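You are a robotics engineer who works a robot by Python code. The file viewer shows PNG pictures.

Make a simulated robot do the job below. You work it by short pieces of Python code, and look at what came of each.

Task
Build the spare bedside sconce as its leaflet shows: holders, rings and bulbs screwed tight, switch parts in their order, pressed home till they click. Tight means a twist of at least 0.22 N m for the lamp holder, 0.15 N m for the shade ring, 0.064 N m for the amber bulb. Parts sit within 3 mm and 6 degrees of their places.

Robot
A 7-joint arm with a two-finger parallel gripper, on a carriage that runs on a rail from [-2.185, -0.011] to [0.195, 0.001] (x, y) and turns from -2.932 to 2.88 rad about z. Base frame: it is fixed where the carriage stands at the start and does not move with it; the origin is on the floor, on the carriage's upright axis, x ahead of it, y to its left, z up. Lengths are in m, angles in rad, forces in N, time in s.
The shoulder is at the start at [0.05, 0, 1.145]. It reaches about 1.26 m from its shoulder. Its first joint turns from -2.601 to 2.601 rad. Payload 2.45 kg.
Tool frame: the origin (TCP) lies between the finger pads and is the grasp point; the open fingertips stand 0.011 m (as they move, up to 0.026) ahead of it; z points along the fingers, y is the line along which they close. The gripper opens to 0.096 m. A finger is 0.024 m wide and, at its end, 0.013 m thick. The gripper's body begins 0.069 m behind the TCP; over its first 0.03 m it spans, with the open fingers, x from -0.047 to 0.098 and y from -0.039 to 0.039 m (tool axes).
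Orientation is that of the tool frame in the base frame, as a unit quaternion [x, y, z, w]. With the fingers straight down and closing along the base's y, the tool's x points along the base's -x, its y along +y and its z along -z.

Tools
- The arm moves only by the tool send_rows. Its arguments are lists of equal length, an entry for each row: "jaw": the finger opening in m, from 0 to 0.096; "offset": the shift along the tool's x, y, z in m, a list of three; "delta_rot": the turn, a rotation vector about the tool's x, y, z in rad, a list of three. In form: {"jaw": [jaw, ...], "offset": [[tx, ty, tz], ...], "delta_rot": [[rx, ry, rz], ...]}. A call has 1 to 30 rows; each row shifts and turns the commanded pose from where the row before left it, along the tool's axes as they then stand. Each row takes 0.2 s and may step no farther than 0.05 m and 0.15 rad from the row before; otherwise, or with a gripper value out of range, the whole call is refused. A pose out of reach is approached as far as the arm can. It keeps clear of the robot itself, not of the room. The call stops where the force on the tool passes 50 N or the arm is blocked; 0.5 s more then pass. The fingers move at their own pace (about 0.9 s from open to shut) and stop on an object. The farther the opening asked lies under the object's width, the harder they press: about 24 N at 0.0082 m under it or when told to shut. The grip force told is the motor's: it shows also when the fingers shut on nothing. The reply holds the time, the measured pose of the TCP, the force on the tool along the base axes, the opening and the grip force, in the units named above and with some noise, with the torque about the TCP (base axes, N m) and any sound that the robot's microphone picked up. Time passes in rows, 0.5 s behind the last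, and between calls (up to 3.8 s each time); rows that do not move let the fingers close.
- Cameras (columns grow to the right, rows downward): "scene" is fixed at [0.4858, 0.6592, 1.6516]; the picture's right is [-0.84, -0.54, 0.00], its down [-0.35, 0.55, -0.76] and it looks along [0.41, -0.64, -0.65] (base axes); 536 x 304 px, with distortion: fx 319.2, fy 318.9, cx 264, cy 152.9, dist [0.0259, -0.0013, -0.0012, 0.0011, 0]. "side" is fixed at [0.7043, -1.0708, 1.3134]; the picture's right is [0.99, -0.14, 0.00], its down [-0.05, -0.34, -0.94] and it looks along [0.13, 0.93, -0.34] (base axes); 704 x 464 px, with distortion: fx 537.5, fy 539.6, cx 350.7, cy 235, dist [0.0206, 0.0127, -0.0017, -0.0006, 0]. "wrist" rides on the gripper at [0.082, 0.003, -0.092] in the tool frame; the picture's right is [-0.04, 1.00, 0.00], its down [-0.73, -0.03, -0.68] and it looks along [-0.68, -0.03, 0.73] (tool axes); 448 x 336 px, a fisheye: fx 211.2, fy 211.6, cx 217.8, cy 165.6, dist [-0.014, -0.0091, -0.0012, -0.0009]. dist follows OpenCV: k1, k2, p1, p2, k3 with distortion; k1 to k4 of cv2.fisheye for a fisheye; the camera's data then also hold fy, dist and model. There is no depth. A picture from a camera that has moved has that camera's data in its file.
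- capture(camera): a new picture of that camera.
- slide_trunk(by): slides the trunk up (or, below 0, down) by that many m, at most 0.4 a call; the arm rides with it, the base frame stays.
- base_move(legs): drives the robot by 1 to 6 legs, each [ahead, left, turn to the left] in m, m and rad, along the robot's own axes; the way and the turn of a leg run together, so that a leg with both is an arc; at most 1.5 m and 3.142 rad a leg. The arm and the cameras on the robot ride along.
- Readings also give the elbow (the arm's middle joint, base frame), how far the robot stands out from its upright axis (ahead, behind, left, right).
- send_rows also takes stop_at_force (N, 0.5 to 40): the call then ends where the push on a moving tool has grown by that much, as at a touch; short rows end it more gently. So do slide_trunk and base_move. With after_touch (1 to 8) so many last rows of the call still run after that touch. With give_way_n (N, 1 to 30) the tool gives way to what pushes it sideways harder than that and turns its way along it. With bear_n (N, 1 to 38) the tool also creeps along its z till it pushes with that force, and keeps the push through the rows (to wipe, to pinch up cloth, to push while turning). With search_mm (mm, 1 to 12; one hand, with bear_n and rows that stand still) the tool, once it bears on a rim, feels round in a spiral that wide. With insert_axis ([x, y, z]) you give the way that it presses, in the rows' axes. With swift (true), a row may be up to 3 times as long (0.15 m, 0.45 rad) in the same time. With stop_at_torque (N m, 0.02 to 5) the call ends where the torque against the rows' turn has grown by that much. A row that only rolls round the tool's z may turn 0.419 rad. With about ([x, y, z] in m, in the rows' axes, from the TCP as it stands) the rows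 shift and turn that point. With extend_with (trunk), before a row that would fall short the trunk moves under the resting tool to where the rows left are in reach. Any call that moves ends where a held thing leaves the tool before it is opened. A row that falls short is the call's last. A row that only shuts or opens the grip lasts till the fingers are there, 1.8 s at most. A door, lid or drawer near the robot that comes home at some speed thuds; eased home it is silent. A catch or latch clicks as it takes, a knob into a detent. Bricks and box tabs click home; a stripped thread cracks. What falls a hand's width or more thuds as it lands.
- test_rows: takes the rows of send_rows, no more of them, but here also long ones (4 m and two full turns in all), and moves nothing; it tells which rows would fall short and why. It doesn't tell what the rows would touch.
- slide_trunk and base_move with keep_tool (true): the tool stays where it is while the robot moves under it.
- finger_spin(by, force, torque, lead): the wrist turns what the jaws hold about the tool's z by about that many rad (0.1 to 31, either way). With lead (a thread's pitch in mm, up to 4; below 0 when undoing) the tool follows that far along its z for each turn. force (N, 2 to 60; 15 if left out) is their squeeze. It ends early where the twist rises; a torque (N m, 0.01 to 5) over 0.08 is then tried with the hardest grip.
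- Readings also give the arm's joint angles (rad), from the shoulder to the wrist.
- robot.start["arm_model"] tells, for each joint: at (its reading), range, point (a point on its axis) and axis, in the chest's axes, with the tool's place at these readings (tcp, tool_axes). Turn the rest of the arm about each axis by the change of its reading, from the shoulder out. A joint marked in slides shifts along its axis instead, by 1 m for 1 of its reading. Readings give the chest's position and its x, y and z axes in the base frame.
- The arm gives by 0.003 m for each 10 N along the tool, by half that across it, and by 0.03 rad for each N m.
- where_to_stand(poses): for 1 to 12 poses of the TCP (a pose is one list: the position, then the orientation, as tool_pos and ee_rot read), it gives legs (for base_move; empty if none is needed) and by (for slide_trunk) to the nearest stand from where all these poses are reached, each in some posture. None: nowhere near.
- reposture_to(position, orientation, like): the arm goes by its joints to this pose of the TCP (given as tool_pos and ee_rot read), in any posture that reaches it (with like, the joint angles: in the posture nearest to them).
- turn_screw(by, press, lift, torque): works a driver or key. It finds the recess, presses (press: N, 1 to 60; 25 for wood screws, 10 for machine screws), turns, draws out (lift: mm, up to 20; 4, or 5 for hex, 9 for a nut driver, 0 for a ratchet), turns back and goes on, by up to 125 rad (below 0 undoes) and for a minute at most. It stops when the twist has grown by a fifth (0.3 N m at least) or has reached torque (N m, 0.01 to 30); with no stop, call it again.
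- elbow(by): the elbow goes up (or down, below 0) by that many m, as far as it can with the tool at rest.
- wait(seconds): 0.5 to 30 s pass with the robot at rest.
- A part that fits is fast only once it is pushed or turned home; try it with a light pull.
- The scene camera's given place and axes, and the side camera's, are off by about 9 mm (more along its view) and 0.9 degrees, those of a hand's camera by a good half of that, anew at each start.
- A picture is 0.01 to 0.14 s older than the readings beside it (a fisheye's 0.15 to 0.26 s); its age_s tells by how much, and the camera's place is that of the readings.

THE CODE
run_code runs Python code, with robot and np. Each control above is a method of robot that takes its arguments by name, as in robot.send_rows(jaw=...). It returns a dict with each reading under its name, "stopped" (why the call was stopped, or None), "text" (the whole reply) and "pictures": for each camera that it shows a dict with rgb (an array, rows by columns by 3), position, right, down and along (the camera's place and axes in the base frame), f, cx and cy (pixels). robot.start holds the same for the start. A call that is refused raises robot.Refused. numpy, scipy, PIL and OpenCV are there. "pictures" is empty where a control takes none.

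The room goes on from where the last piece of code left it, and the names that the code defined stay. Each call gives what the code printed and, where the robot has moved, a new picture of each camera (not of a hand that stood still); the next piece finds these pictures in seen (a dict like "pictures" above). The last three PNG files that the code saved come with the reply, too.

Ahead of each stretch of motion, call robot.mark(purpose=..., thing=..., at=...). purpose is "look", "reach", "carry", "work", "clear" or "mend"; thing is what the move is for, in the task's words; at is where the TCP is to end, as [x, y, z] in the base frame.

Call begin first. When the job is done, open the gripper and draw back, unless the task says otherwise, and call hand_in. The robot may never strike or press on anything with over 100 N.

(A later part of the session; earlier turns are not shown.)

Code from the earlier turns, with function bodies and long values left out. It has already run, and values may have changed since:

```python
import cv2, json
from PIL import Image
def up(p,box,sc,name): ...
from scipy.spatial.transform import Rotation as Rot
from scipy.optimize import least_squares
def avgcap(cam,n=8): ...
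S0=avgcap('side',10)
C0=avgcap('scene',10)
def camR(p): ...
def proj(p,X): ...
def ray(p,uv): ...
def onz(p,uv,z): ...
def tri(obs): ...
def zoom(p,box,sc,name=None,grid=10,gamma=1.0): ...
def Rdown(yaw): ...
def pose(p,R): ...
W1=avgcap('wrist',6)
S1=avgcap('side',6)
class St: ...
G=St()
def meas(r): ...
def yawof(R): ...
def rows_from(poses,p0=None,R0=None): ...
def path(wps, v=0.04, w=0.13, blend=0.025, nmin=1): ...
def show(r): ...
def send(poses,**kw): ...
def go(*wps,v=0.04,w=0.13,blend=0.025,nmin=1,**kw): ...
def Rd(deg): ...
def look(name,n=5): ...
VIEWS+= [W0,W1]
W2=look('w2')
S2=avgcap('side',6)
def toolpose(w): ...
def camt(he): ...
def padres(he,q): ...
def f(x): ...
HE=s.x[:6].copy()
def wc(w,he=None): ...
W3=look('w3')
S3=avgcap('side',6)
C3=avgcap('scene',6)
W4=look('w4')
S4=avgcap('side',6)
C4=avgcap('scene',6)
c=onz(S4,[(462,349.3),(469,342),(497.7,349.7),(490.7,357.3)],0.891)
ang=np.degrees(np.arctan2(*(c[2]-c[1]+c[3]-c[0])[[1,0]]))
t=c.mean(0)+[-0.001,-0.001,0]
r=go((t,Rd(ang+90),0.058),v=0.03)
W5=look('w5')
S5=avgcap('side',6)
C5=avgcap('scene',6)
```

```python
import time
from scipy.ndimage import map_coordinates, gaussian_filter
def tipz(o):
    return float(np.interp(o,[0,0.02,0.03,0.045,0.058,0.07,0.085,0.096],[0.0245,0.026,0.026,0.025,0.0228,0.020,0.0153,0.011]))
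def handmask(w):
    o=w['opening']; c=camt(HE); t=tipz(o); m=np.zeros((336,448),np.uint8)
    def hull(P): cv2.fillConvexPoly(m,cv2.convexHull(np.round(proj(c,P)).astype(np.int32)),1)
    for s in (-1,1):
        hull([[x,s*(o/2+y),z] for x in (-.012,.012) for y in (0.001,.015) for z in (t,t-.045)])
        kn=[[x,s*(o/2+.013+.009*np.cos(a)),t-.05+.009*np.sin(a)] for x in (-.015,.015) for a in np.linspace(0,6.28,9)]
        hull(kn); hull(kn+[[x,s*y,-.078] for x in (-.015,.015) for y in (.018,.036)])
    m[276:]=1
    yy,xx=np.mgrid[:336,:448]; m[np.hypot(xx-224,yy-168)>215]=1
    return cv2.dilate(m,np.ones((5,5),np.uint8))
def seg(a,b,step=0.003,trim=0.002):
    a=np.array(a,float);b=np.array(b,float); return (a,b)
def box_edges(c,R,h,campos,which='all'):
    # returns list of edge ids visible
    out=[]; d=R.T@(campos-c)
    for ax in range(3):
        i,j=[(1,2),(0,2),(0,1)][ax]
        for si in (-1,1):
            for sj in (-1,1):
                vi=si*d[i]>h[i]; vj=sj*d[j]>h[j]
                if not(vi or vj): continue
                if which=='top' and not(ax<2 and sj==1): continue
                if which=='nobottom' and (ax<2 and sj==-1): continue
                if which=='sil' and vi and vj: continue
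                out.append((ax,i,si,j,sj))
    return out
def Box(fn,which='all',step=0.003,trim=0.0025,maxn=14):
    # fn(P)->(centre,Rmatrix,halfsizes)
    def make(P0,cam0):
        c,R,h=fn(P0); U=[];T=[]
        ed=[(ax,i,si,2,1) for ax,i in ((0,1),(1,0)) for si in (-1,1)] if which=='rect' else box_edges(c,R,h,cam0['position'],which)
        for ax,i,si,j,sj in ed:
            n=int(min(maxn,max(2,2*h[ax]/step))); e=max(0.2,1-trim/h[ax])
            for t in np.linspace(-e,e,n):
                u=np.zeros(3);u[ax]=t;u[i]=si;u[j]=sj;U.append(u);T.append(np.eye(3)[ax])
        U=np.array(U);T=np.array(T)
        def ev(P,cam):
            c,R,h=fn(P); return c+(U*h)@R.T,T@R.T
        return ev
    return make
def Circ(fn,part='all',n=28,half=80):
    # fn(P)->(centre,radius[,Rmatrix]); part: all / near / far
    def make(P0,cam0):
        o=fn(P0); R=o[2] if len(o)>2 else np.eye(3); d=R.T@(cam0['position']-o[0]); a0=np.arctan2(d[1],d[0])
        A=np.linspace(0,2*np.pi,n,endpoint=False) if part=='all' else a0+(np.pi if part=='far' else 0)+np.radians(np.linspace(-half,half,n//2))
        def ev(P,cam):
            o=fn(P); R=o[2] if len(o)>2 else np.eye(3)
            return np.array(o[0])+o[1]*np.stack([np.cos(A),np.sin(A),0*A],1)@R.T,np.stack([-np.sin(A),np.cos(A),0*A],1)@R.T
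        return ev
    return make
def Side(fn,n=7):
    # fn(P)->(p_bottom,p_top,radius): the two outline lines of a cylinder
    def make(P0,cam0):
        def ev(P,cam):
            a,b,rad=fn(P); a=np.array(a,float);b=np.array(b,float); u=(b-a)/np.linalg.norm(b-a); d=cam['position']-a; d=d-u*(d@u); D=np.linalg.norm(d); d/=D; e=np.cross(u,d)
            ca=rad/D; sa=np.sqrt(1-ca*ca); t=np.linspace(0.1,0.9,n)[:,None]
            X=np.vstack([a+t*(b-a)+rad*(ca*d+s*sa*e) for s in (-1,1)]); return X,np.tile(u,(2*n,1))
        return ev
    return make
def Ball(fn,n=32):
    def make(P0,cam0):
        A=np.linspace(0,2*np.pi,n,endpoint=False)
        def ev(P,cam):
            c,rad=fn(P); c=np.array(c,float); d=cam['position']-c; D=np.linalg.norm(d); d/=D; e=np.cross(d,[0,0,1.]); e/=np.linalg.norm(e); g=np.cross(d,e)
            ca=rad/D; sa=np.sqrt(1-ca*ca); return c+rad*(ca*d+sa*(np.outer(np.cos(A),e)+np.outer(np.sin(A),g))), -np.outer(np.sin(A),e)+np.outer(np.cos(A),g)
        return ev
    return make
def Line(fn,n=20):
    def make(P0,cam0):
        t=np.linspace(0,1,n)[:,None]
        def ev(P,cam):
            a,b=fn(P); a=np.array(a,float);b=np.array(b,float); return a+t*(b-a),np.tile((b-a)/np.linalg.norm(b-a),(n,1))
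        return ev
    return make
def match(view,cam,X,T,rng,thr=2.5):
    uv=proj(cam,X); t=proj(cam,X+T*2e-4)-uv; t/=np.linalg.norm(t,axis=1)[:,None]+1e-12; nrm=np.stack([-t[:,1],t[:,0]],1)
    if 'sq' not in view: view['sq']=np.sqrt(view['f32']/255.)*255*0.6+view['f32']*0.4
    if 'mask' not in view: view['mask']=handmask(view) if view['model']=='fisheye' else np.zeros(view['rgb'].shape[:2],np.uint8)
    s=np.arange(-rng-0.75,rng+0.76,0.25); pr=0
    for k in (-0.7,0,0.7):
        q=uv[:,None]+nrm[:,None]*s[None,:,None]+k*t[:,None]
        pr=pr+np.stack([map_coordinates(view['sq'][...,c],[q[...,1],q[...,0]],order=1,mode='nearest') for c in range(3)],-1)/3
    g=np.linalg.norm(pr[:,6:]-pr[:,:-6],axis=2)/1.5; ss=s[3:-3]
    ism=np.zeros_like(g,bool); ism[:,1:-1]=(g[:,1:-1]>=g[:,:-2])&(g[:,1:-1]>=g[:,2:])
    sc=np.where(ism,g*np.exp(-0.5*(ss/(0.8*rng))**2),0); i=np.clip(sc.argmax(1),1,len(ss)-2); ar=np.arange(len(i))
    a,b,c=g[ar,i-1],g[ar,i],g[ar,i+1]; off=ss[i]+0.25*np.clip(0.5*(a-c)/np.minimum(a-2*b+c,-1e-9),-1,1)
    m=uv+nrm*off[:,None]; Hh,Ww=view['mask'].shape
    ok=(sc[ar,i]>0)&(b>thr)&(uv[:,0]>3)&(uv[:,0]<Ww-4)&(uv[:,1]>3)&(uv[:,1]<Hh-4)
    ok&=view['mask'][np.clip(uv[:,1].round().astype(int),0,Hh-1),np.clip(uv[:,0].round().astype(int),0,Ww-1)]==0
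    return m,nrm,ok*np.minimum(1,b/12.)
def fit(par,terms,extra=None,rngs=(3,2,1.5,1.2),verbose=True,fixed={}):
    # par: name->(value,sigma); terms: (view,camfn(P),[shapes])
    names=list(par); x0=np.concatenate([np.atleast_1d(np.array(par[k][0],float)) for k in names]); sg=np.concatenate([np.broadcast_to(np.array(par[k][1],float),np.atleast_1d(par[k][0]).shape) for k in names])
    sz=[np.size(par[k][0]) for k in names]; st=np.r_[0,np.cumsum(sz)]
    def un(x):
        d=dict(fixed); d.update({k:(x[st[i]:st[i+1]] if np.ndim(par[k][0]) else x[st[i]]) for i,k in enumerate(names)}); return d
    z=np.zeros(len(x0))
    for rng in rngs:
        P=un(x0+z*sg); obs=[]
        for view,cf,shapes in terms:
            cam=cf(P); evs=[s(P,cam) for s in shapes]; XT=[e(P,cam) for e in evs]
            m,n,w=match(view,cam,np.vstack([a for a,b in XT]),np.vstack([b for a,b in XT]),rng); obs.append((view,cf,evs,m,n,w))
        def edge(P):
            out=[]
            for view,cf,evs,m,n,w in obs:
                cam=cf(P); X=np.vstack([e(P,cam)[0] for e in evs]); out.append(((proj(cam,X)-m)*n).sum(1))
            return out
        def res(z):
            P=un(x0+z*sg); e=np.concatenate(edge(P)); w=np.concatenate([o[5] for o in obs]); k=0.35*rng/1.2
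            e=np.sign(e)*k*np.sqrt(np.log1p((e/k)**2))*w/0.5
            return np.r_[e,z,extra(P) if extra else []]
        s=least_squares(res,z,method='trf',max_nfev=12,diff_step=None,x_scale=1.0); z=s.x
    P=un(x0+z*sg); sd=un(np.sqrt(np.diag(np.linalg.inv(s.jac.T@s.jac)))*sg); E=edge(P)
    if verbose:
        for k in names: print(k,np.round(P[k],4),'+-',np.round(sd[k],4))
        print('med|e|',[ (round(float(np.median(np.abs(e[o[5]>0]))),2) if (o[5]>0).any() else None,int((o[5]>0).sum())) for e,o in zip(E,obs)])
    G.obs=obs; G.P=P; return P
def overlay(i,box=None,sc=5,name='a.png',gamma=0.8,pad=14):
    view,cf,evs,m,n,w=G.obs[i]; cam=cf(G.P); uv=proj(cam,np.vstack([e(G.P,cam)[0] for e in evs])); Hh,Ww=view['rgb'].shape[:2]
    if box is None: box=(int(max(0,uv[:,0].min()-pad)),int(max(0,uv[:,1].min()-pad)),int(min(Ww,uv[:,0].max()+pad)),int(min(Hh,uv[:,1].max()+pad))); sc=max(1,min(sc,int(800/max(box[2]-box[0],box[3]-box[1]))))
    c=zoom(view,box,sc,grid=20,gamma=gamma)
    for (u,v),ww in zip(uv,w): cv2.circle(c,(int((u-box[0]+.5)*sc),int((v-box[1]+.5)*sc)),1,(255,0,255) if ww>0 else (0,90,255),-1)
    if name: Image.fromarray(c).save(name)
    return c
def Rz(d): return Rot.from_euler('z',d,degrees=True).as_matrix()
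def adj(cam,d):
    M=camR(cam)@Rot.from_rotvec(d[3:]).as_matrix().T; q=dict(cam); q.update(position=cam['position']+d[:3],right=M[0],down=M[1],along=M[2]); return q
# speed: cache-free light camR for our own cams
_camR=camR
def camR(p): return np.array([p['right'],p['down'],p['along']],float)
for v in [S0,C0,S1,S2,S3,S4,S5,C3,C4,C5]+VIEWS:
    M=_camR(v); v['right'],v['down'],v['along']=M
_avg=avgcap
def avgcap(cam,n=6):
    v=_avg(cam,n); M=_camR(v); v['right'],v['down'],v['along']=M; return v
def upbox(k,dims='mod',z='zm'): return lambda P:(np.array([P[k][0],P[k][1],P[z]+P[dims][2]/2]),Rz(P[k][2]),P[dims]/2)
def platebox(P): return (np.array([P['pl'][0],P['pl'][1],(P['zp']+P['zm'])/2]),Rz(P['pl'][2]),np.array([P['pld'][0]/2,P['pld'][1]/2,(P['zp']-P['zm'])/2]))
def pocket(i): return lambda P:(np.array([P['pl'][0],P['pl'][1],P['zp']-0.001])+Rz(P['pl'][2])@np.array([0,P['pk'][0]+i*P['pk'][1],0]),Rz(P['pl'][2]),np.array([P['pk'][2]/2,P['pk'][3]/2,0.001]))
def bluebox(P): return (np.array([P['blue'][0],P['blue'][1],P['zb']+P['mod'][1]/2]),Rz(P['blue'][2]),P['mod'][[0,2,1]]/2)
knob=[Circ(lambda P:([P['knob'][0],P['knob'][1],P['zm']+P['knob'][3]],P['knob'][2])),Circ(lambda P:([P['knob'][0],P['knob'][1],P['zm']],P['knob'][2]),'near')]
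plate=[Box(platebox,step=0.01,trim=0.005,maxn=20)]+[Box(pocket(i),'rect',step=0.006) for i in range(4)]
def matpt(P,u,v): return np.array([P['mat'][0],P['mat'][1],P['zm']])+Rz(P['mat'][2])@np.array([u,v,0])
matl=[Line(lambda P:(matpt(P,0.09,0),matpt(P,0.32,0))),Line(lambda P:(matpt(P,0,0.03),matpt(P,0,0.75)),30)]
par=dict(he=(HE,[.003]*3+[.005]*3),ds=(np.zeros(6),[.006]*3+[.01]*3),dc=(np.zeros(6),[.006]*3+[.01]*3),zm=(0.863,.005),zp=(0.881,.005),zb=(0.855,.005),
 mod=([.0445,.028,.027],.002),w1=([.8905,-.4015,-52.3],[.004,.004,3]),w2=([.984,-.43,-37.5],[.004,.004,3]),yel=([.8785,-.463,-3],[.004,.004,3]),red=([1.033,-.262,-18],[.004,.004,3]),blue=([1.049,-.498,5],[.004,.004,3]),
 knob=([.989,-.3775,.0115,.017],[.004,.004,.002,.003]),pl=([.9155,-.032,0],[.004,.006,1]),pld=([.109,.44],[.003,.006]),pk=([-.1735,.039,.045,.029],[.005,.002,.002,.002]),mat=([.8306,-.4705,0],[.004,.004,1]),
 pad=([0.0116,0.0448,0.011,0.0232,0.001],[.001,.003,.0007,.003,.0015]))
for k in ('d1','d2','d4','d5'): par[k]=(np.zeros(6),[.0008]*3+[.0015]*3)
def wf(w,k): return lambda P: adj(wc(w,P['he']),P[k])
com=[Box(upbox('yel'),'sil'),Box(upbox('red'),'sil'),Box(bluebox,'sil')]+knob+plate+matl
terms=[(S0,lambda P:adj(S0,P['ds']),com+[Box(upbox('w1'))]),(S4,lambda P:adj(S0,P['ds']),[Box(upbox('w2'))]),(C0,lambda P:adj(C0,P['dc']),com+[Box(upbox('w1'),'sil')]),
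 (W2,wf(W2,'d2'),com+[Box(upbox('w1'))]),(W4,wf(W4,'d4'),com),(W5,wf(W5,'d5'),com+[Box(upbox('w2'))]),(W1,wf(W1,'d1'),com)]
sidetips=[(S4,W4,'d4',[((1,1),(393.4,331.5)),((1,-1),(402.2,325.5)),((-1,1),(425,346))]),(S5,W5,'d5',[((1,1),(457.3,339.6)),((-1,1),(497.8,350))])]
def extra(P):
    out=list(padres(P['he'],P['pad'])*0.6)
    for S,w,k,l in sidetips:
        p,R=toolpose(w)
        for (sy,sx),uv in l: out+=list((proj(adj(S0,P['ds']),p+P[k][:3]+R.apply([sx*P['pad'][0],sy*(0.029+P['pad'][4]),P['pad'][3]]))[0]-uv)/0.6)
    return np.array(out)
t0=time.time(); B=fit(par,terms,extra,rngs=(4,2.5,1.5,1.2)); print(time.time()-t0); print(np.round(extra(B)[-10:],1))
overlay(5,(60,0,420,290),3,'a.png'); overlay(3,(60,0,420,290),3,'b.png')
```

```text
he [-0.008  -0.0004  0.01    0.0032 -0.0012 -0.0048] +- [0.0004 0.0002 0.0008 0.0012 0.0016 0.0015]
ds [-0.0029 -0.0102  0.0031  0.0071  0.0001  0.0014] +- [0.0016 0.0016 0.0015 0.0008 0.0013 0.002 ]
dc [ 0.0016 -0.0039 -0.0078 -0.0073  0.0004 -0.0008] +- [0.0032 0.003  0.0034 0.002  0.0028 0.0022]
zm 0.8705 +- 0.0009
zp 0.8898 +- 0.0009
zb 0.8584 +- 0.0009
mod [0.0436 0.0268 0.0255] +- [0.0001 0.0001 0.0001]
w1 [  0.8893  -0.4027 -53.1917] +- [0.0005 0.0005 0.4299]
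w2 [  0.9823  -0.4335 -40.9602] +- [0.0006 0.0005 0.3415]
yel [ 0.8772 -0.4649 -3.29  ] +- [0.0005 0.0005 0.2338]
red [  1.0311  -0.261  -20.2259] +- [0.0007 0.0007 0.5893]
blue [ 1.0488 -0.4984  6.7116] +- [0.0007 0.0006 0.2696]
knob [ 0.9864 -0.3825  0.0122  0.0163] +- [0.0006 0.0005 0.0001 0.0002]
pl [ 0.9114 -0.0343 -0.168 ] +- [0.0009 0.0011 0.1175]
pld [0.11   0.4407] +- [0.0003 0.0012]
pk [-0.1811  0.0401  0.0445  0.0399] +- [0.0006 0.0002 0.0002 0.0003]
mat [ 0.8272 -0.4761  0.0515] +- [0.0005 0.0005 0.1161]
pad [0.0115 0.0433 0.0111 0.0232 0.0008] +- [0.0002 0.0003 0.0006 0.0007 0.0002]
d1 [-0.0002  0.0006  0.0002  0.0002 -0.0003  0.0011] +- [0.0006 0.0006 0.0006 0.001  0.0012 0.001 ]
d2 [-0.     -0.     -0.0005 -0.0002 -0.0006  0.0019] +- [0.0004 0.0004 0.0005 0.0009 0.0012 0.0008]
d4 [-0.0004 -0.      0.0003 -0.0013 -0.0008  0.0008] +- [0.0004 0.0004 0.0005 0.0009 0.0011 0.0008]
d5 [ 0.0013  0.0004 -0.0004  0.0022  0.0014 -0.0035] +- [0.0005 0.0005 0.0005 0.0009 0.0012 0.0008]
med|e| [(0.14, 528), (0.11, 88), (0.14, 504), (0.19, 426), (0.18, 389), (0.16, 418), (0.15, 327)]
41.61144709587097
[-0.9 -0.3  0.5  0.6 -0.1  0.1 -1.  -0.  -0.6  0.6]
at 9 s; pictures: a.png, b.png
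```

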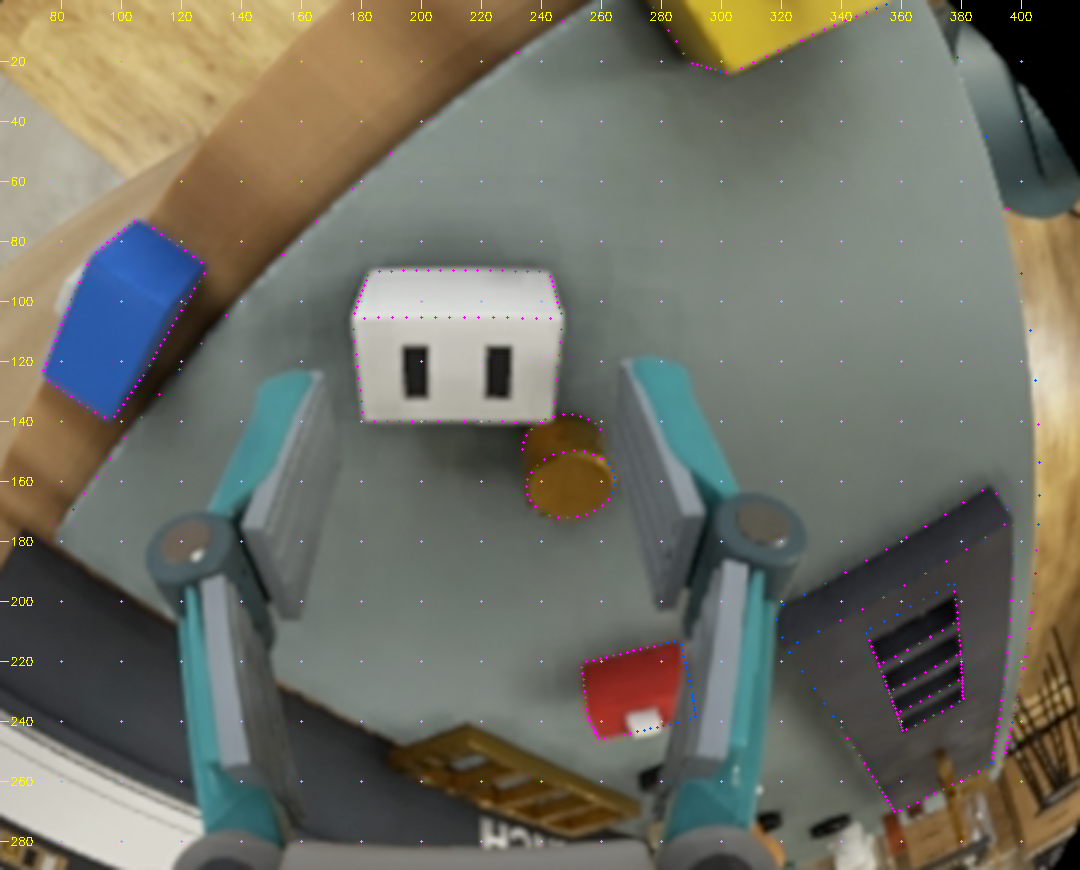

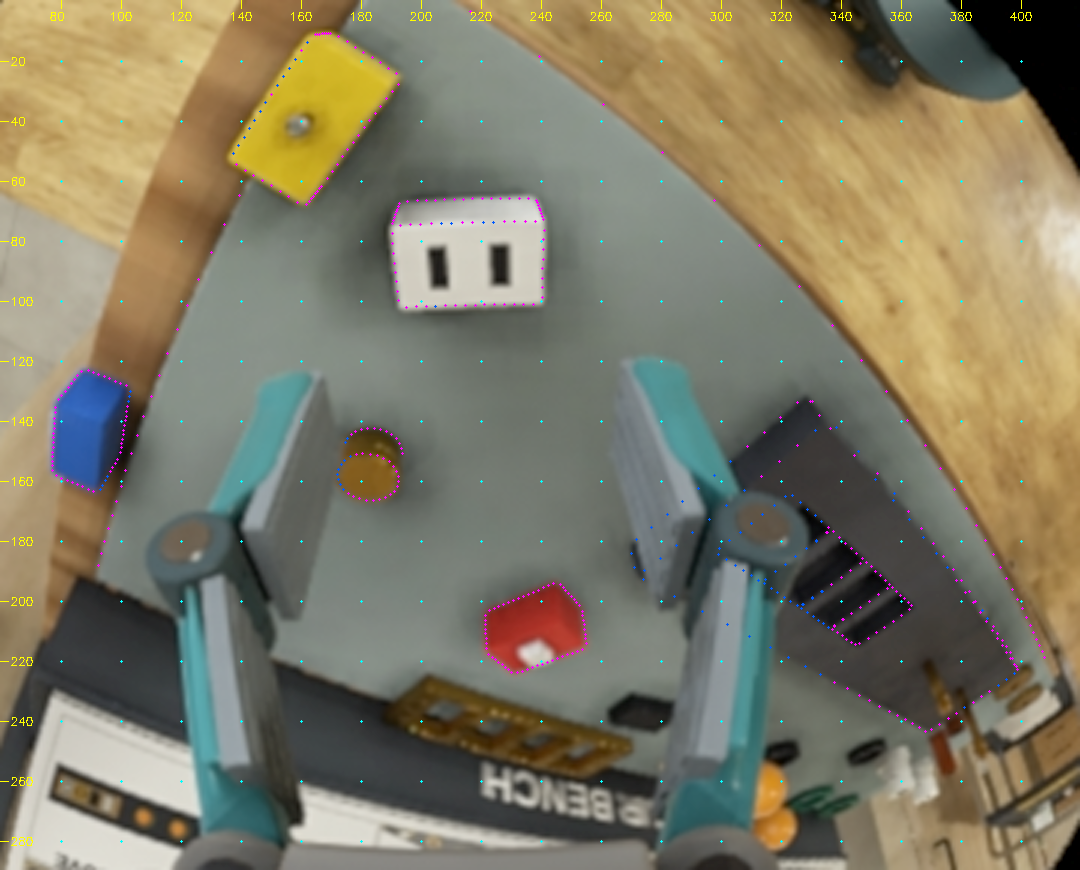

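```python
par2={k:(B[k] if k not in('ds','dc','he','d1','d2','d4','d5') else B[k],v[1]) for k,v in par.items()}
par2['pk']=([-.1755,.040,.045,.0285],[.002,.001,.001,.0007]); par2['yel']=([.8772,-.4657,-3.3],[.002,.002,2]); par2['mod']=([.0438,.0275,.026],.001)
for k in ('d1','d2','d4'): par2[k]=(np.zeros(6),par[k][1])
par2['d5']=(np.zeros(6),[.0012]*3+[.003]*3)
par2['he']=(B['he'],[.003]*3+[.005]*3)
B=fit(par2,terms,extra,rngs=(2.0,1.5,1.2)); print(np.round(extra(B),1))
a=overlay(5,(160,70,420,290),3,None); b=overlay(3,(120,0,380,220),3,None); Image.fromarray(np.hstack([a,b])).save('a.png')
```

```text
he [-0.0075 -0.0003  0.0099  0.0057 -0.0009 -0.0037] +- [0.0004 0.0002 0.0008 0.0013 0.0016 0.0016]
ds [-0.0033 -0.0117  0.003   0.0082 -0.0006  0.0016] +- [0.0016 0.0016 0.0015 0.0008 0.0013 0.0021]
dc [ 0.0032 -0.0018 -0.0084 -0.0093  0.0013 -0.0019] +- [0.0032 0.003  0.0034 0.002  0.0028 0.0022]
zm 0.8712 +- 0.0009
zp 0.8905 +- 0.0009
zb 0.8585 +- 0.001
mod [0.0434 0.0274 0.0253] +- [0.0001 0.0001 0.0001]
w1 [  0.8893  -0.4031 -52.4682] +- [0.0005 0.0005 0.3919]
w2 [  0.9823  -0.4341 -41.1817] +- [0.0006 0.0005 0.3372]
yel [ 0.8772 -0.4657 -3.1833] +- [0.0005 0.0005 0.2239]
red [  1.0312  -0.261  -20.1166] +- [0.0007 0.0007 0.5731]
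blue [ 1.049  -0.4989  6.8028] +- [0.0007 0.0006 0.2731]
knob [ 0.9865 -0.383   0.0123  0.0162] +- [0.0006 0.0006 0.0001 0.0002]
pl [ 0.9114 -0.0343 -0.176 ] +- [0.0009 0.0011 0.12  ]
pld [0.11   0.4419] +- [0.0003 0.0012]
pk [-0.1756  0.0403  0.0446  0.0277] +- [0.0005 0.0002 0.0002 0.0003]
mat [ 0.8273 -0.4765  0.0524] +- [0.0005 0.0005 0.1183]
pad [0.0115 0.0433 0.0111 0.0232 0.0009] +- [0.0002 0.0003 0.0006 0.0007 0.0002]
d1 [-0.0002  0.0003  0.0001  0.0011  0.0001  0.0004] +- [0.0006 0.0006 0.0006 0.0011 0.0012 0.001 ]
d2 [-0.0001 -0.0002 -0.0005  0.0001 -0.0007  0.0012] +- [0.0005 0.0005 0.0005 0.001  0.0012 0.0009]
d4 [-0.0004 -0.0001  0.0003 -0.0013 -0.001   0.0001] +- [0.0005 0.0005 0.0005 0.0009 0.0011 0.0009]
d5 [ 0.0016  0.0004  0.      0.0011  0.0033 -0.0042] +- [0.0006 0.0005 0.0005 0.0011 0.0016 0.001 ]
med|e| [(0.14, 525), (0.11, 91), (0.15, 503), (0.18, 446), (0.2, 397), (0.17, 415), (0.18, 325)]
[-1.3 -0.2 -1.9 -2.2  0.6  0.2  0.7  0.6  1.1  0.1  1.3 -0.4 -0.   0.3 -1.  -0.2 -1.1  0.6 -0.5  0.2  1.3 -0.3  1.1  0.8  1.1  0.4  1.7 -0.5 -1.2 -0.2 -2.5
  1.  -1.  -0.   0.5  0.9  0.   0.5 -1.1 -0.2 -0.4  0.5]
at 9 s; pictures: a.png
```

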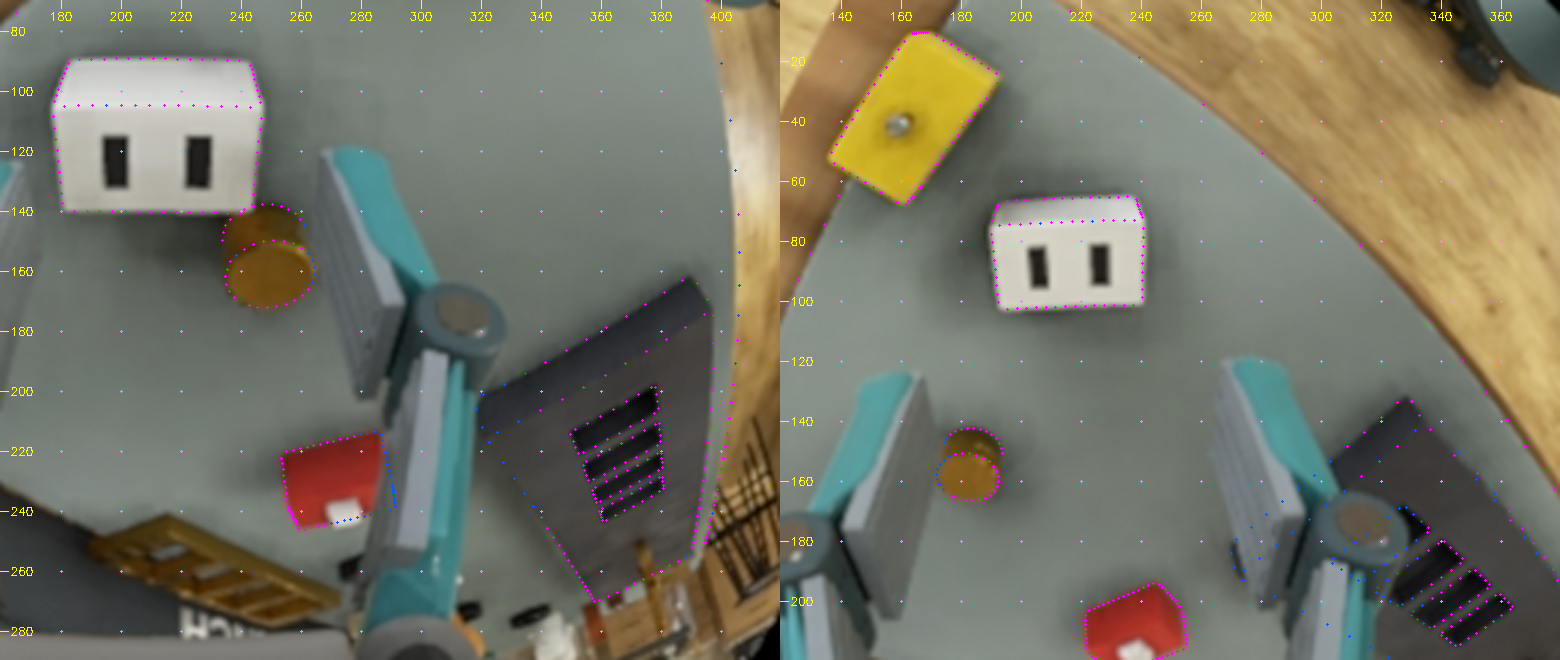

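```python
HE=B['he'].copy(); SC=adj(S0,B['ds']); CC=adj(C0,B['dc']); ZM=B['zm']; ZP=B['zp']; MOD=np.array([0.0436,0.0276,0.0255])
def gos(*wps,still=1,v=0.04,w=0.13,blend=0.025,nmin=1,**kw):
    ps=path(list(wps),v,w,blend,nmin); return send(ps+[ps[-1]]*still,**kw)
def grip(j): return send([(G.p,G.R,j)])
def tcam(w):
    q=dict(camt(HE)); return q
def fitbox_tool(w,c0,yaw0,dims,which='all',tilt=0.01,sz=0.003,rngs=(4,2.5,1.5,1.2),verbose=True):
    # box pose in a frame that is the tool frame turned z-up (x=-tool x, y=tool y, z=-tool z), origin TCP
    c=camt(HE); F=np.diag([-1.,1,-1]); cam=dict(c); cam.update(position=F@c['position'],right=F@c['right'],down=F@c['down'],along=F@c['along'])
    fn=lambda P:(P['c'],Rz(P['yaw'])@Rot.from_rotvec([P['t'][0],P['t'][1],0]).as_matrix(),np.array(dims)/2)
    return fit(dict(c=(c0,[.004,.004,sz]),yaw=(yaw0,4.),t=([0,0],tilt)),[(w,lambda P:cam,[Box(fn,which)])],rngs=rngs,verbose=verbose)
robot.mark(purpose='reach',thing='white socket module',at=[0.9823,-0.4341,0.9135])
r=gos(([0.9828,-0.4341,0.9130],Rd(48.8),0.058),v=0.015)
w=look('w6'); print(toolpose(w)[0])
P=fitbox_tool(w,[0,0,ZM+0.0127-0.9135],90,MOD); overlay(0,(150,80,290,190),5)
```

```text
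t 9.8 pos [ 0.9805 -0.436   0.9139] yaw 49.0 z [-0.0026  0.001  -1.    ] F [0.1, 0.1, 0.0] T [-0.06, 0.02, 0.04] open 0.0577 grip 0.2 stop: None
   > joints allow a turn about the tool's z of: [4.363, -1.571]
[ 0.9802 -0.4352  0.915 ]
c [-0.0001 -0.0004 -0.0334] +- [0.0002 0.0001 0.0003]
yaw 89.3646 +- 0.3779
t [ 0.022  -0.0025] +- [0.0051 0.0073]
med|e| [(0.2, 76)]
at 10 s; pictures: scene, wrist, side, a.png
```

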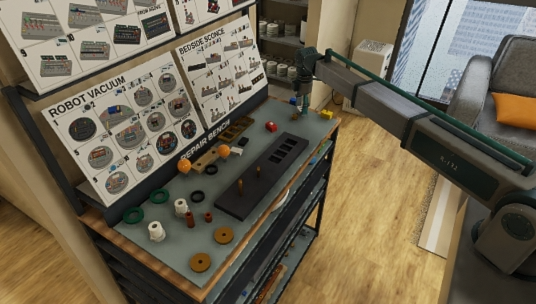

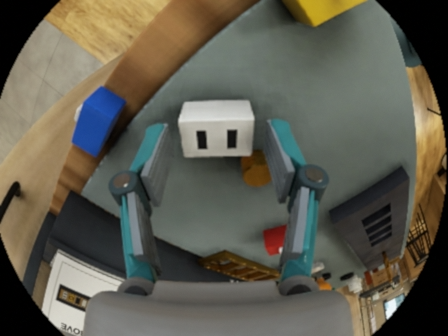

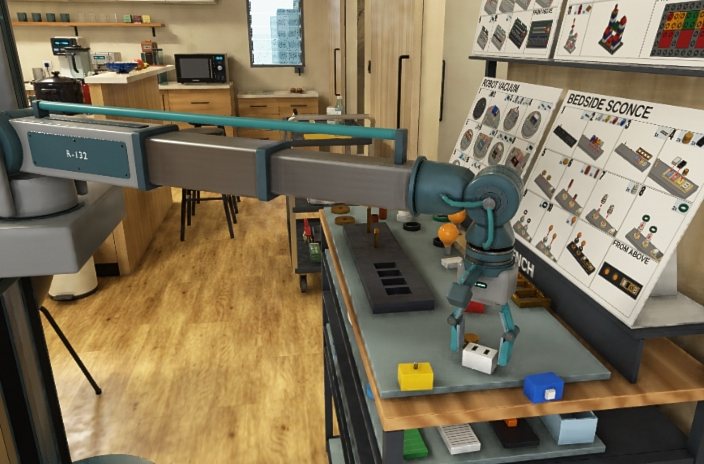

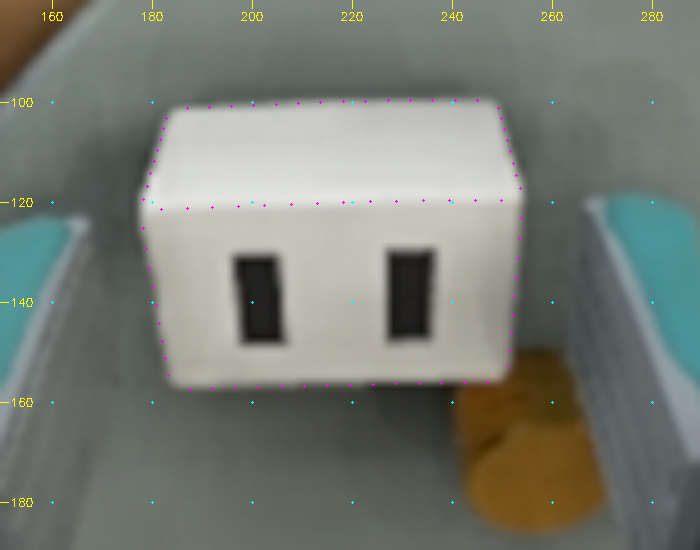

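```python
p=G.p+[0,0,-0.003]
r=send([(p,G.R,0.058),(p,G.R,0.034)])
w=look('w7'); print(toolpose(w)[0])
P=fitbox_tool(w,[0,0,-0.030],90,MOD)
def pocket_c(i): return np.array([B['pl'][0],B['pl'][1],ZP])+Rz(B['pl'][2])@np.array([0,B['pk'][0]+i*B['pk'][1],0])
print([pocket_c(i) for i in range(4)])
if 0.038<r['opening']<0.046:
    t=pocket_c(0)+[0.002,0.001,0.043+0.012]
    robot.mark(purpose='carry',thing='white socket module',at=list(pocket_c(0)+[0,0,0.027]))
    r=gos((G.p+[0,0,0.045],),(t+[0.01,-0.02,0.012],Rd(89.8)),(t,),v=0.035,still=2)
    w=look('w8'); print(G.p,toolpose(w)[0],yawof(toolpose(w)[1]))
    P=fitbox_tool(w,P['c'],90,MOD)
    zoom(w,(140,50,300,200),6,'a.png',grid=10,gamma=0.6)
```

```text
t 10.7 pos [ 0.981  -0.4342  0.9104] yaw 48.8 z [ 0.  0. -1.] F [0.1, -0.1, 0.5] T [0.04, -0.01, -0.02] open 0.0443 grip 22.3 stop: None
   > joints allow a turn about the tool's z of: [4.363, -1.571]
[ 0.9813 -0.4355  0.9095]
c [-0.      0.     -0.0275] +- [0.0002 0.0001 0.0003]
yaw 89.7648 +- 0.5075
t [ 0.0129 -0.0002] +- [0.0056 0.0092]
med|e| [(0.16, 50)]
[array([ 0.9108, -0.21  ,  0.8905]), array([ 0.911 , -0.1696,  0.8905]), array([ 0.9111, -0.1293,  0.8905]), array([ 0.9112, -0.0889,  0.8905])]
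t 13.2 pos [ 0.9123 -0.2107  0.9467] yaw 89.8 z [-0.0042  0.0014 -1.    ] F [-0.2, -0.7, -0.5] T [-0.02, -0.01, 0.04] open 0.0443 grip 21.4 stop: None
   > mean force: [-0.23, 0.22, -0.4]
   > joints allow a turn about the tool's z of: [4.887, -1.047]
[ 0.9128 -0.209   0.9455] [ 0.911  -0.2102  0.9461] 89.73783312944968
c [-0.0009  0.0002 -0.0264] +- [0.0002 0.0001 0.0003]
yaw 90.1444 +- 0.4683
t [0.0198 0.0004] +- [0.0049 0.0091]
med|e| [(0.13, 51)]
at 13 s; pictures: scene, wrist, side, a.png
```

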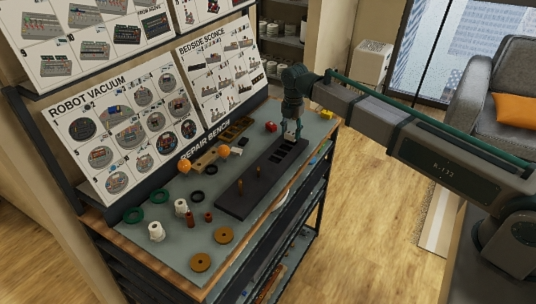

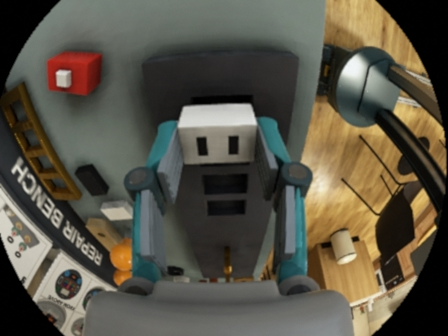

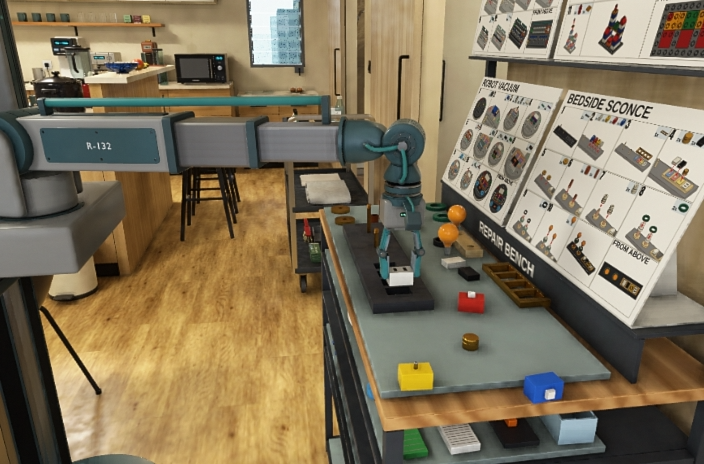

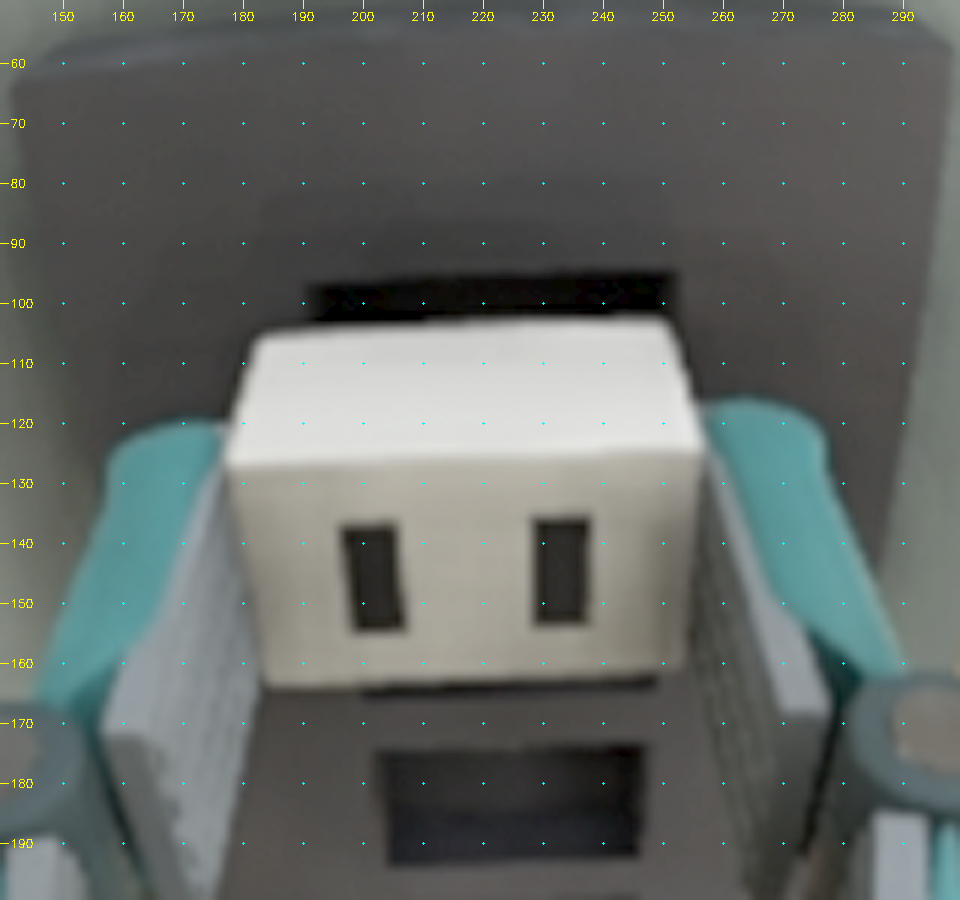

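```python
Fz=np.diag([-1.,1,-1])
def ucam():
    c=camt(HE); cam=dict(c); cam.update(position=Fz@c['position'],right=Fz@c['right'],down=Fz@c['down'],along=Fz@c['along']); return cam
def withmask(w,m):
    q=dict(w); q['mask']=m; return q
def hullmask(cam,X,base=None,d=2):
    m=np.zeros((336,448),np.uint8); cv2.fillConvexPoly(m,cv2.convexHull(np.round(proj(cam,X)).astype(np.int32)),1); m=cv2.dilate(m,np.ones((2*d+1,2*d+1),np.uint8))
    return m if base is None else m|base
def corners(c,R,h): return np.array([c+R@(np.array([a,b,d])*h) for a in(-1,1) for b in(-1,1) for d in(-1,1)])
nomask=np.zeros((336,448),np.uint8)
w=VIEWS[-1]; U=ucam()
fn=lambda P:(P['c'],Rz(P['yaw'])@Rot.from_rotvec([P['t'][0],P['t'][1],0]).as_matrix(),P['d']/2)
Pm=fit(dict(c=([-.0005,0,-.027],.003),yaw=(90,.5),t=([0,0],[.02,.003]),d=([.0443,.028,.026],[.0003,.001,.001])),[(withmask(w,nomask),lambda P:U,[Box(fn)])],rngs=(2.5,1.5,1.2))
a=overlay(0,(160,90,280,180),5,None)
m=hullmask(U,corners(*fn(Pm)),handmask(w))
fx={k:B[k] for k in B}
floor=[Line(lambda P,i=i:(pocket(i)(P)[0]+[-.018,P['pk'][3]/2,.001-P['dep']],pocket(i)(P)[0]+[.018,P['pk'][3]/2,.001-P['dep']]),10) for i in (2,3)]
Pp=fit(dict(d=(np.zeros(6),[.002]*3+[.003]*3),pk=(B['pk'],[.001,.0005,.001,.001]),dep=(0.015,.004)),[(withmask(w,m),lambda P:adj(wc(w),P['d']),plate+floor+[Box(upbox('red'),'sil')]),(S0,lambda P:SC,plate)],fixed=fx)
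b=overlay(0,(130,40,310,240),4,None,gamma=0.6)
Image.fromarray(a).save('a.png'); Image.fromarray(b).save('b.png')
cam=adj(wc(w),Pp['d'])
def u2w(cam,X):   # points of the upright tool frame -> world, through the picture's camera
    U=ucam(); return (np.atleast_2d(X)-U['position'])@camR(U).T@camR(cam)+cam['position']
c,R,h=fn(Pm); bot=u2w(cam,c+R@[0,0,-h[2]])[0]; print('bottom',bot,'tcp',u2w(cam,np.zeros(3)),'pocket',pocket(0)(Pp)[0]); ax=u2w(cam,c+R[:,0])[0]-u2w(cam,c)[0]; print(ax, u2w(cam,c+R[:,2])[0]-u2w(cam,c)[0])
```

```text
c [ 0.0004  0.0001 -0.0286] +- [0.0005 0.0001 0.0008]
yaw 89.9926 +- 0.2671
t [ 0.02   -0.0002] +- [0.0118 0.0029]
d [0.0442 0.028  0.0263] +- [0.0003 0.0004 0.0006]
med|e| [(0.18, 70)]
d [ 0.0023 -0.0008  0.0011  0.0012 -0.0003 -0.0057] +- [0.0005 0.0003 0.0005 0.0019 0.0026 0.0009]
pk [-0.175   0.0399  0.0451  0.0284] +- [0.0002 0.0001 0.0003 0.0003]
dep 0.012 +- 0.0006
med|e| [(0.26, 131), (0.12, 185)]
bottom [ 0.9135 -0.2107  0.9056] tcp [[ 0.9137 -0.2109  0.9473]] pocket [ 0.9108 -0.2093  0.8895]
[-0.9999  0.0104  0.0048] [0.005  0.0175 0.9998]
at 13 s; pictures: a.png, b.png
```

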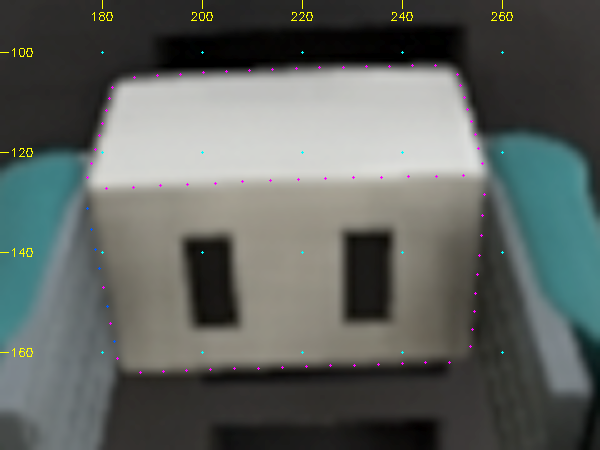

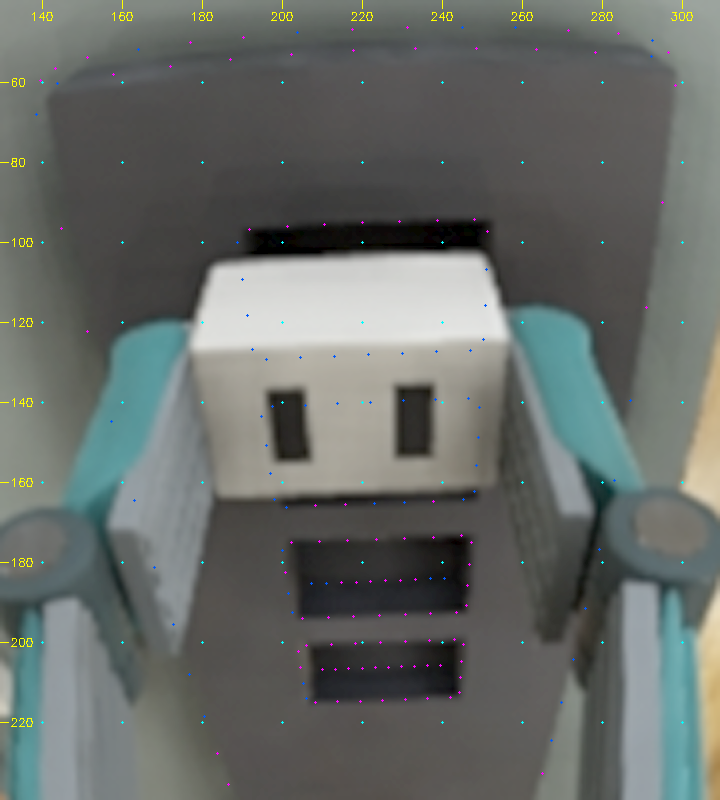

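```python
w8=VIEWS[-1]; w8m=withmask(w8,m); w6=[v for v in VIEWS if v['name']=='w6'][0]
plate=[Box(platebox,step=0.006,trim=0.004,maxn=24)]+[Box(pocket(i),'rect',step=0.004) for i in range(4)]
com=[Box(upbox('yel'),'sil'),Box(upbox('red'),'sil'),Box(bluebox,'sil')]+knob+plate+matl
par3={k:(B[k],v[1]) for k,v in par.items()}
par3['pk']=([-.175,.040,.045,.0285],[.002,.001,.001,.0007]); par3['mod']=([.044,.028,.026],[.0003,.0005,.0005]); par3['zm']=(0.869,.004); par3['zp']=(0.888,.004); par3['zb']=(0.857,.004)
for k in ('d1','d2','d4','d6'): par3[k]=(np.zeros(6),par['d1'][1])
par3['d5']=(np.zeros(6),[.0012]*3+[.003]*3); par3['d8']=([.001,0,0,0,0,0],[.001]*3+[.002]*3)
par3['fk']=([1.,0,0],[.005,1,1])
def wf(w,k):
    def f(P):
        c=adj(wc(w,P['he']),P[k])
        if 'fk' in P: c['f']=w['f']*P['fk'][0]; c['fy']=w['fy']*P['fk'][0]; c['cx']=w['cx']+P['fk'][1]; c['cy']=w['cy']+P['fk'][2]
        return c
    return f
terms=[(S0,lambda P:adj(S0,P['ds']),com+[Box(upbox('w1'))]),(S4,lambda P:adj(S0,P['ds']),[Box(upbox('w2'))]),(C0,lambda P:adj(C0,P['dc']),com+[Box(upbox('w1'),'sil')]),
 (W2,wf(W2,'d2'),com+[Box(upbox('w1'))]),(W4,wf(W4,'d4'),com),(W5,wf(W5,'d5'),com+[Box(upbox('w2'))]),(W1,wf(W1,'d1'),com),(w6,wf(w6,'d6'),com+[Box(upbox('w2'))]),(w8m,wf(w8,'d8'),[Box(upbox('red'),'sil')]+plate+matl)]
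par3.pop('fk')
B3=fit(par3,terms,extra,rngs=(2.5,2.0,1.5,1.2))
overlay(8,(30,30,340,290),4,'a.png',gamma=0.6)
```

```text
he [-0.0071 -0.0003  0.0096  0.0056 -0.0005 -0.0025] +- [0.0004 0.0002 0.0008 0.001  0.0015 0.0014]
ds [-0.0048 -0.0131  0.0034  0.0079 -0.0003  0.0008] +- [0.0015 0.0014 0.0013 0.0007 0.0012 0.0019]
dc [ 0.0032  0.0004 -0.0079 -0.0097  0.0021 -0.0028] +- [0.003  0.0025 0.0031 0.0018 0.0027 0.002 ]
zm 0.8703 +- 0.0008
zp 0.8896 +- 0.0008
zb 0.8576 +- 0.0009
mod [0.0436 0.0274 0.0254] +- [0.0001 0.0001 0.0001]
w1 [  0.8885  -0.4034 -52.4793] +- [0.0004 0.0004 0.3911]
w2 [  0.9816  -0.4346 -41.3053] +- [0.0005 0.0005 0.248 ]
yel [ 0.8763 -0.4661 -3.2303] +- [0.0005 0.0004 0.213 ]
red [  1.0308  -0.2611 -19.9217] +- [0.0006 0.0006 0.4245]
blue [ 1.0484 -0.4996  6.8304] +- [0.0006 0.0006 0.2222]
knob [ 0.9859 -0.3833  0.0123  0.0162] +- [0.0005 0.0005 0.0001 0.0002]
pl [ 0.9109 -0.0341 -0.2119] +- [0.0008 0.0009 0.1079]
pld [0.1101 0.4428] +- [0.0003 0.001 ]
pk [-0.1757  0.0403  0.0446  0.0277] +- [0.0004 0.0001 0.0002 0.0002]
mat [ 0.8264 -0.4771  0.0083] +- [0.0005 0.0005 0.108 ]
pad [0.0116 0.0435 0.0113 0.0234 0.0011] +- [0.0002 0.0003 0.0006 0.0007 0.0002]
d1 [-0.0009 -0.      0.      0.0017  0.0009 -0.0008] +- [0.0006 0.0006 0.0006 0.001  0.0012 0.0009]
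d2 [-0.0007 -0.0003 -0.0011  0.0002  0.     -0.0002] +- [0.0004 0.0004 0.0004 0.0009 0.0011 0.0008]
d4 [-0.001  -0.0002 -0.0004 -0.0013 -0.0003 -0.0016] +- [0.0004 0.0004 0.0004 0.0008 0.001  0.0008]
d5 [ 0.0011  0.0001 -0.0006  0.001   0.0045 -0.0057] +- [0.0004 0.0004 0.0004 0.0009 0.0014 0.0008]
d6 [ 0.0015  0.0011  0.0009 -0.0002 -0.003   0.0078] +- [0.0004 0.0004 0.0004 0.0008 0.0011 0.0008]
d8 [ 0.0023 -0.0009  0.0012 -0.0004  0.     -0.0057] +- [0.0006 0.0006 0.0005 0.0015 0.0018 0.0011]
med|e| [(0.14, 610), (0.13, 91), (0.14, 586), (0.17, 488), (0.17, 451), (0.14, 489), (0.17, 398), (0.15, 472), (0.26, 156)]
at 13 s; pictures: a.png
```

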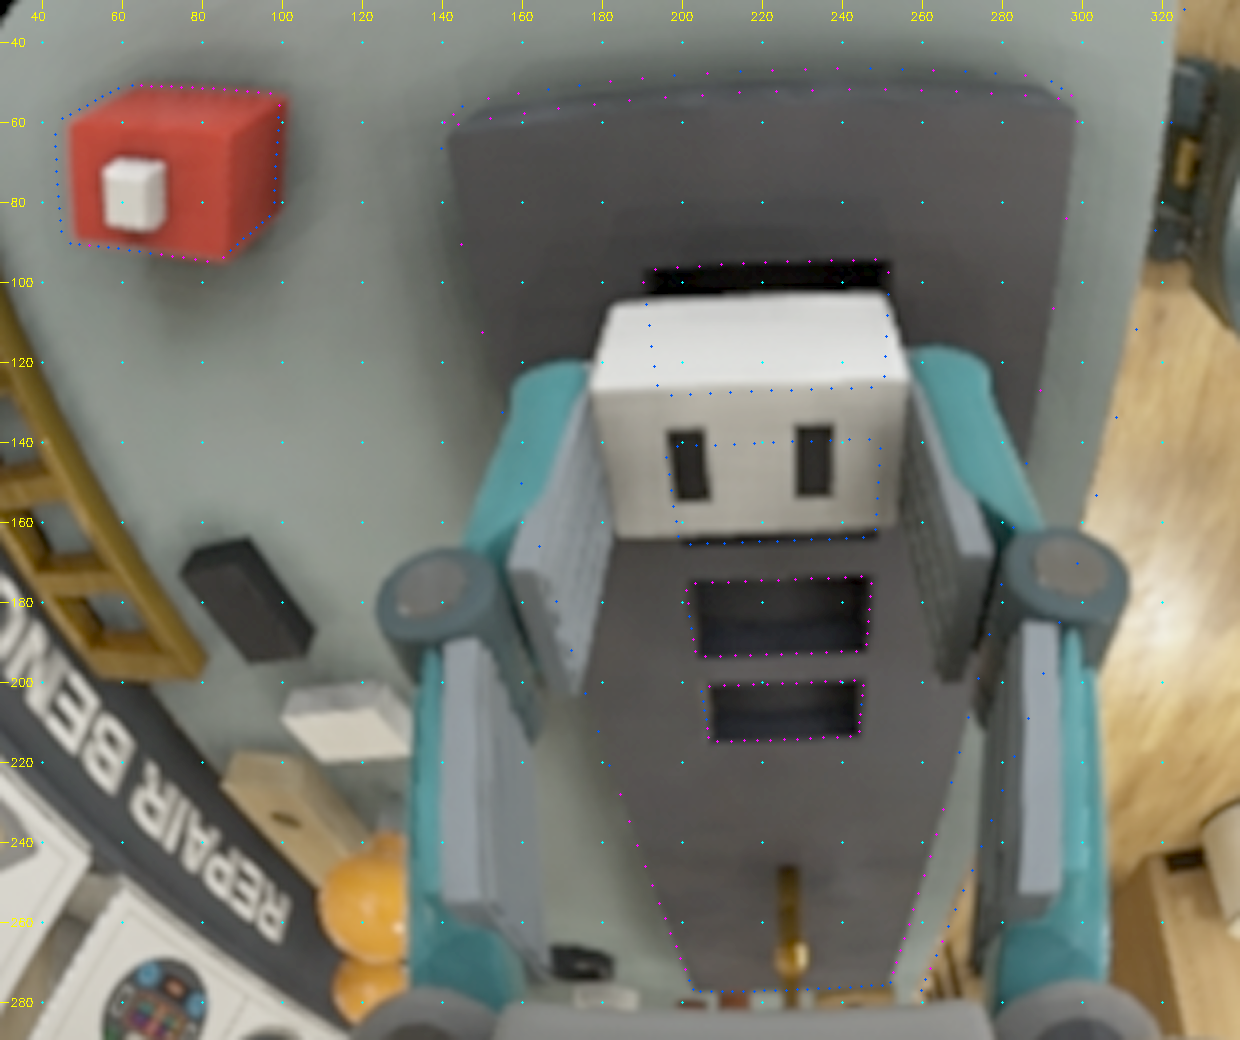

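```python
DS=[.002]*3+[.006]*3
Pp=fit(dict(d=([.001,0,.003,0,0,0],[.003]*3+[.01]*3)),[(w8m,lambda P:adj(wc(w8,B3['he']),P['d']),plate+[Box(upbox('red'),'sil')])],fixed=B3,rngs=(6,4,3,2,1.5))
par4={k:(B3[k],v[1]) for k,v in par3.items()}
par4['mod']=par3['mod']; par4['pk']=par3['pk']
for k in ('d1','d2','d4','d5','d6'): par4[k]=(B3[k],DS)
par4['d8']=(Pp['d'],DS)
def extra2(P): return np.r_[extra(P),np.concatenate([P[k]/np.array(DS)*1.2 for k in ('d1','d2','d4','d5','d6','d8')])]
for k in ('d1','d2','d4','d5','d6','d8'): par4[k]=(par4[k][0],[.006]*3+[.02]*3)
B4=fit(par4,terms,extra2,rngs=(2.5,2.0,1.5,1.2))
overlay(8,(30,30,340,290),3,'a.png',gamma=0.6)
```

```text
d [ 0.0021 -0.001   0.0045 -0.0108 -0.0045 -0.0044] +- [0.0007 0.0003 0.0004 0.002  0.0035 0.0009]
med|e| [(0.35, 205)]
he [-0.0073 -0.0002  0.0094  0.004  -0.0002 -0.0036] +- [0.0005 0.0003 0.0008 0.0018 0.0021 0.0018]
ds [-0.0053 -0.0146  0.004   0.0079  0.0002  0.0009] +- [0.0019 0.0018 0.0015 0.0007 0.0012 0.0023]
dc [ 0.002   0.0021 -0.0064 -0.0092  0.0023 -0.0025] +- [0.0033 0.003  0.0032 0.0018 0.0027 0.0024]
zm 0.8696 +- 0.001
zp 0.889 +- 0.001
zb 0.8568 +- 0.001
mod [0.0436 0.0275 0.0255] +- [0.0001 0.0001 0.0001]
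w1 [  0.8883  -0.4031 -52.484 ] +- [0.0007 0.0007 0.3987]
w2 [  0.9816  -0.4344 -41.316 ] +- [0.0007 0.0007 0.2606]
yel [ 0.876  -0.4659 -3.2173] +- [0.0007 0.0007 0.2251]
red [  1.0308  -0.2607 -20.0258] +- [0.0008 0.0008 0.3715]
blue [ 1.0486 -0.4995  6.8779] +- [0.0008 0.0008 0.2341]
knob [ 0.9859 -0.383   0.0123  0.0163] +- [0.0007 0.0007 0.0001 0.0002]
pl [ 0.9106 -0.033  -0.2105] +- [0.001  0.0011 0.1314]
pld [0.1103 0.4431] +- [0.0003 0.0012]
pk [-0.1765  0.0405  0.0447  0.0278] +- [0.0005 0.0001 0.0002 0.0002]
mat [ 0.826  -0.477   0.0096] +- [0.0007 0.0007 0.1315]
pad [0.0116 0.0436 0.0112 0.0234 0.0011] +- [0.0002 0.0003 0.0006 0.0007 0.0002]
d1 [-0.0015 -0.0002  0.0002  0.0016  0.0007  0.    ] +- [0.0011 0.001  0.0011 0.0019 0.0025 0.0019]
d2 [-0.0012 -0.0003 -0.0017  0.0012 -0.0018  0.0008] +- [0.0007 0.0006 0.0007 0.0018 0.0022 0.0018]
d4 [-0.0014 -0.     -0.001  -0.0007 -0.0015 -0.0007] +- [0.0006 0.0006 0.0007 0.0017 0.0019 0.0018]
d5 [ 0.0013  0.0001 -0.0011  0.0016  0.0054 -0.0043] +- [0.0007 0.0006 0.0007 0.0018 0.002  0.0018]
d6 [ 0.0015  0.001   0.0002  0.001  -0.0045  0.0096] +- [0.0007 0.0006 0.0007 0.0018 0.0021 0.0018]
d8 [ 0.0018 -0.001   0.0038 -0.0075 -0.0053 -0.0038] +- [0.0009 0.0008 0.0007 0.0023 0.0029 0.0019]
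med|e| [(0.14, 608), (0.12, 91), (0.14, 584), (0.18, 488), (0.17, 452), (0.14, 487), (0.16, 401), (0.14, 475), (0.26, 207)]
at 13 s; pictures: a.png
```

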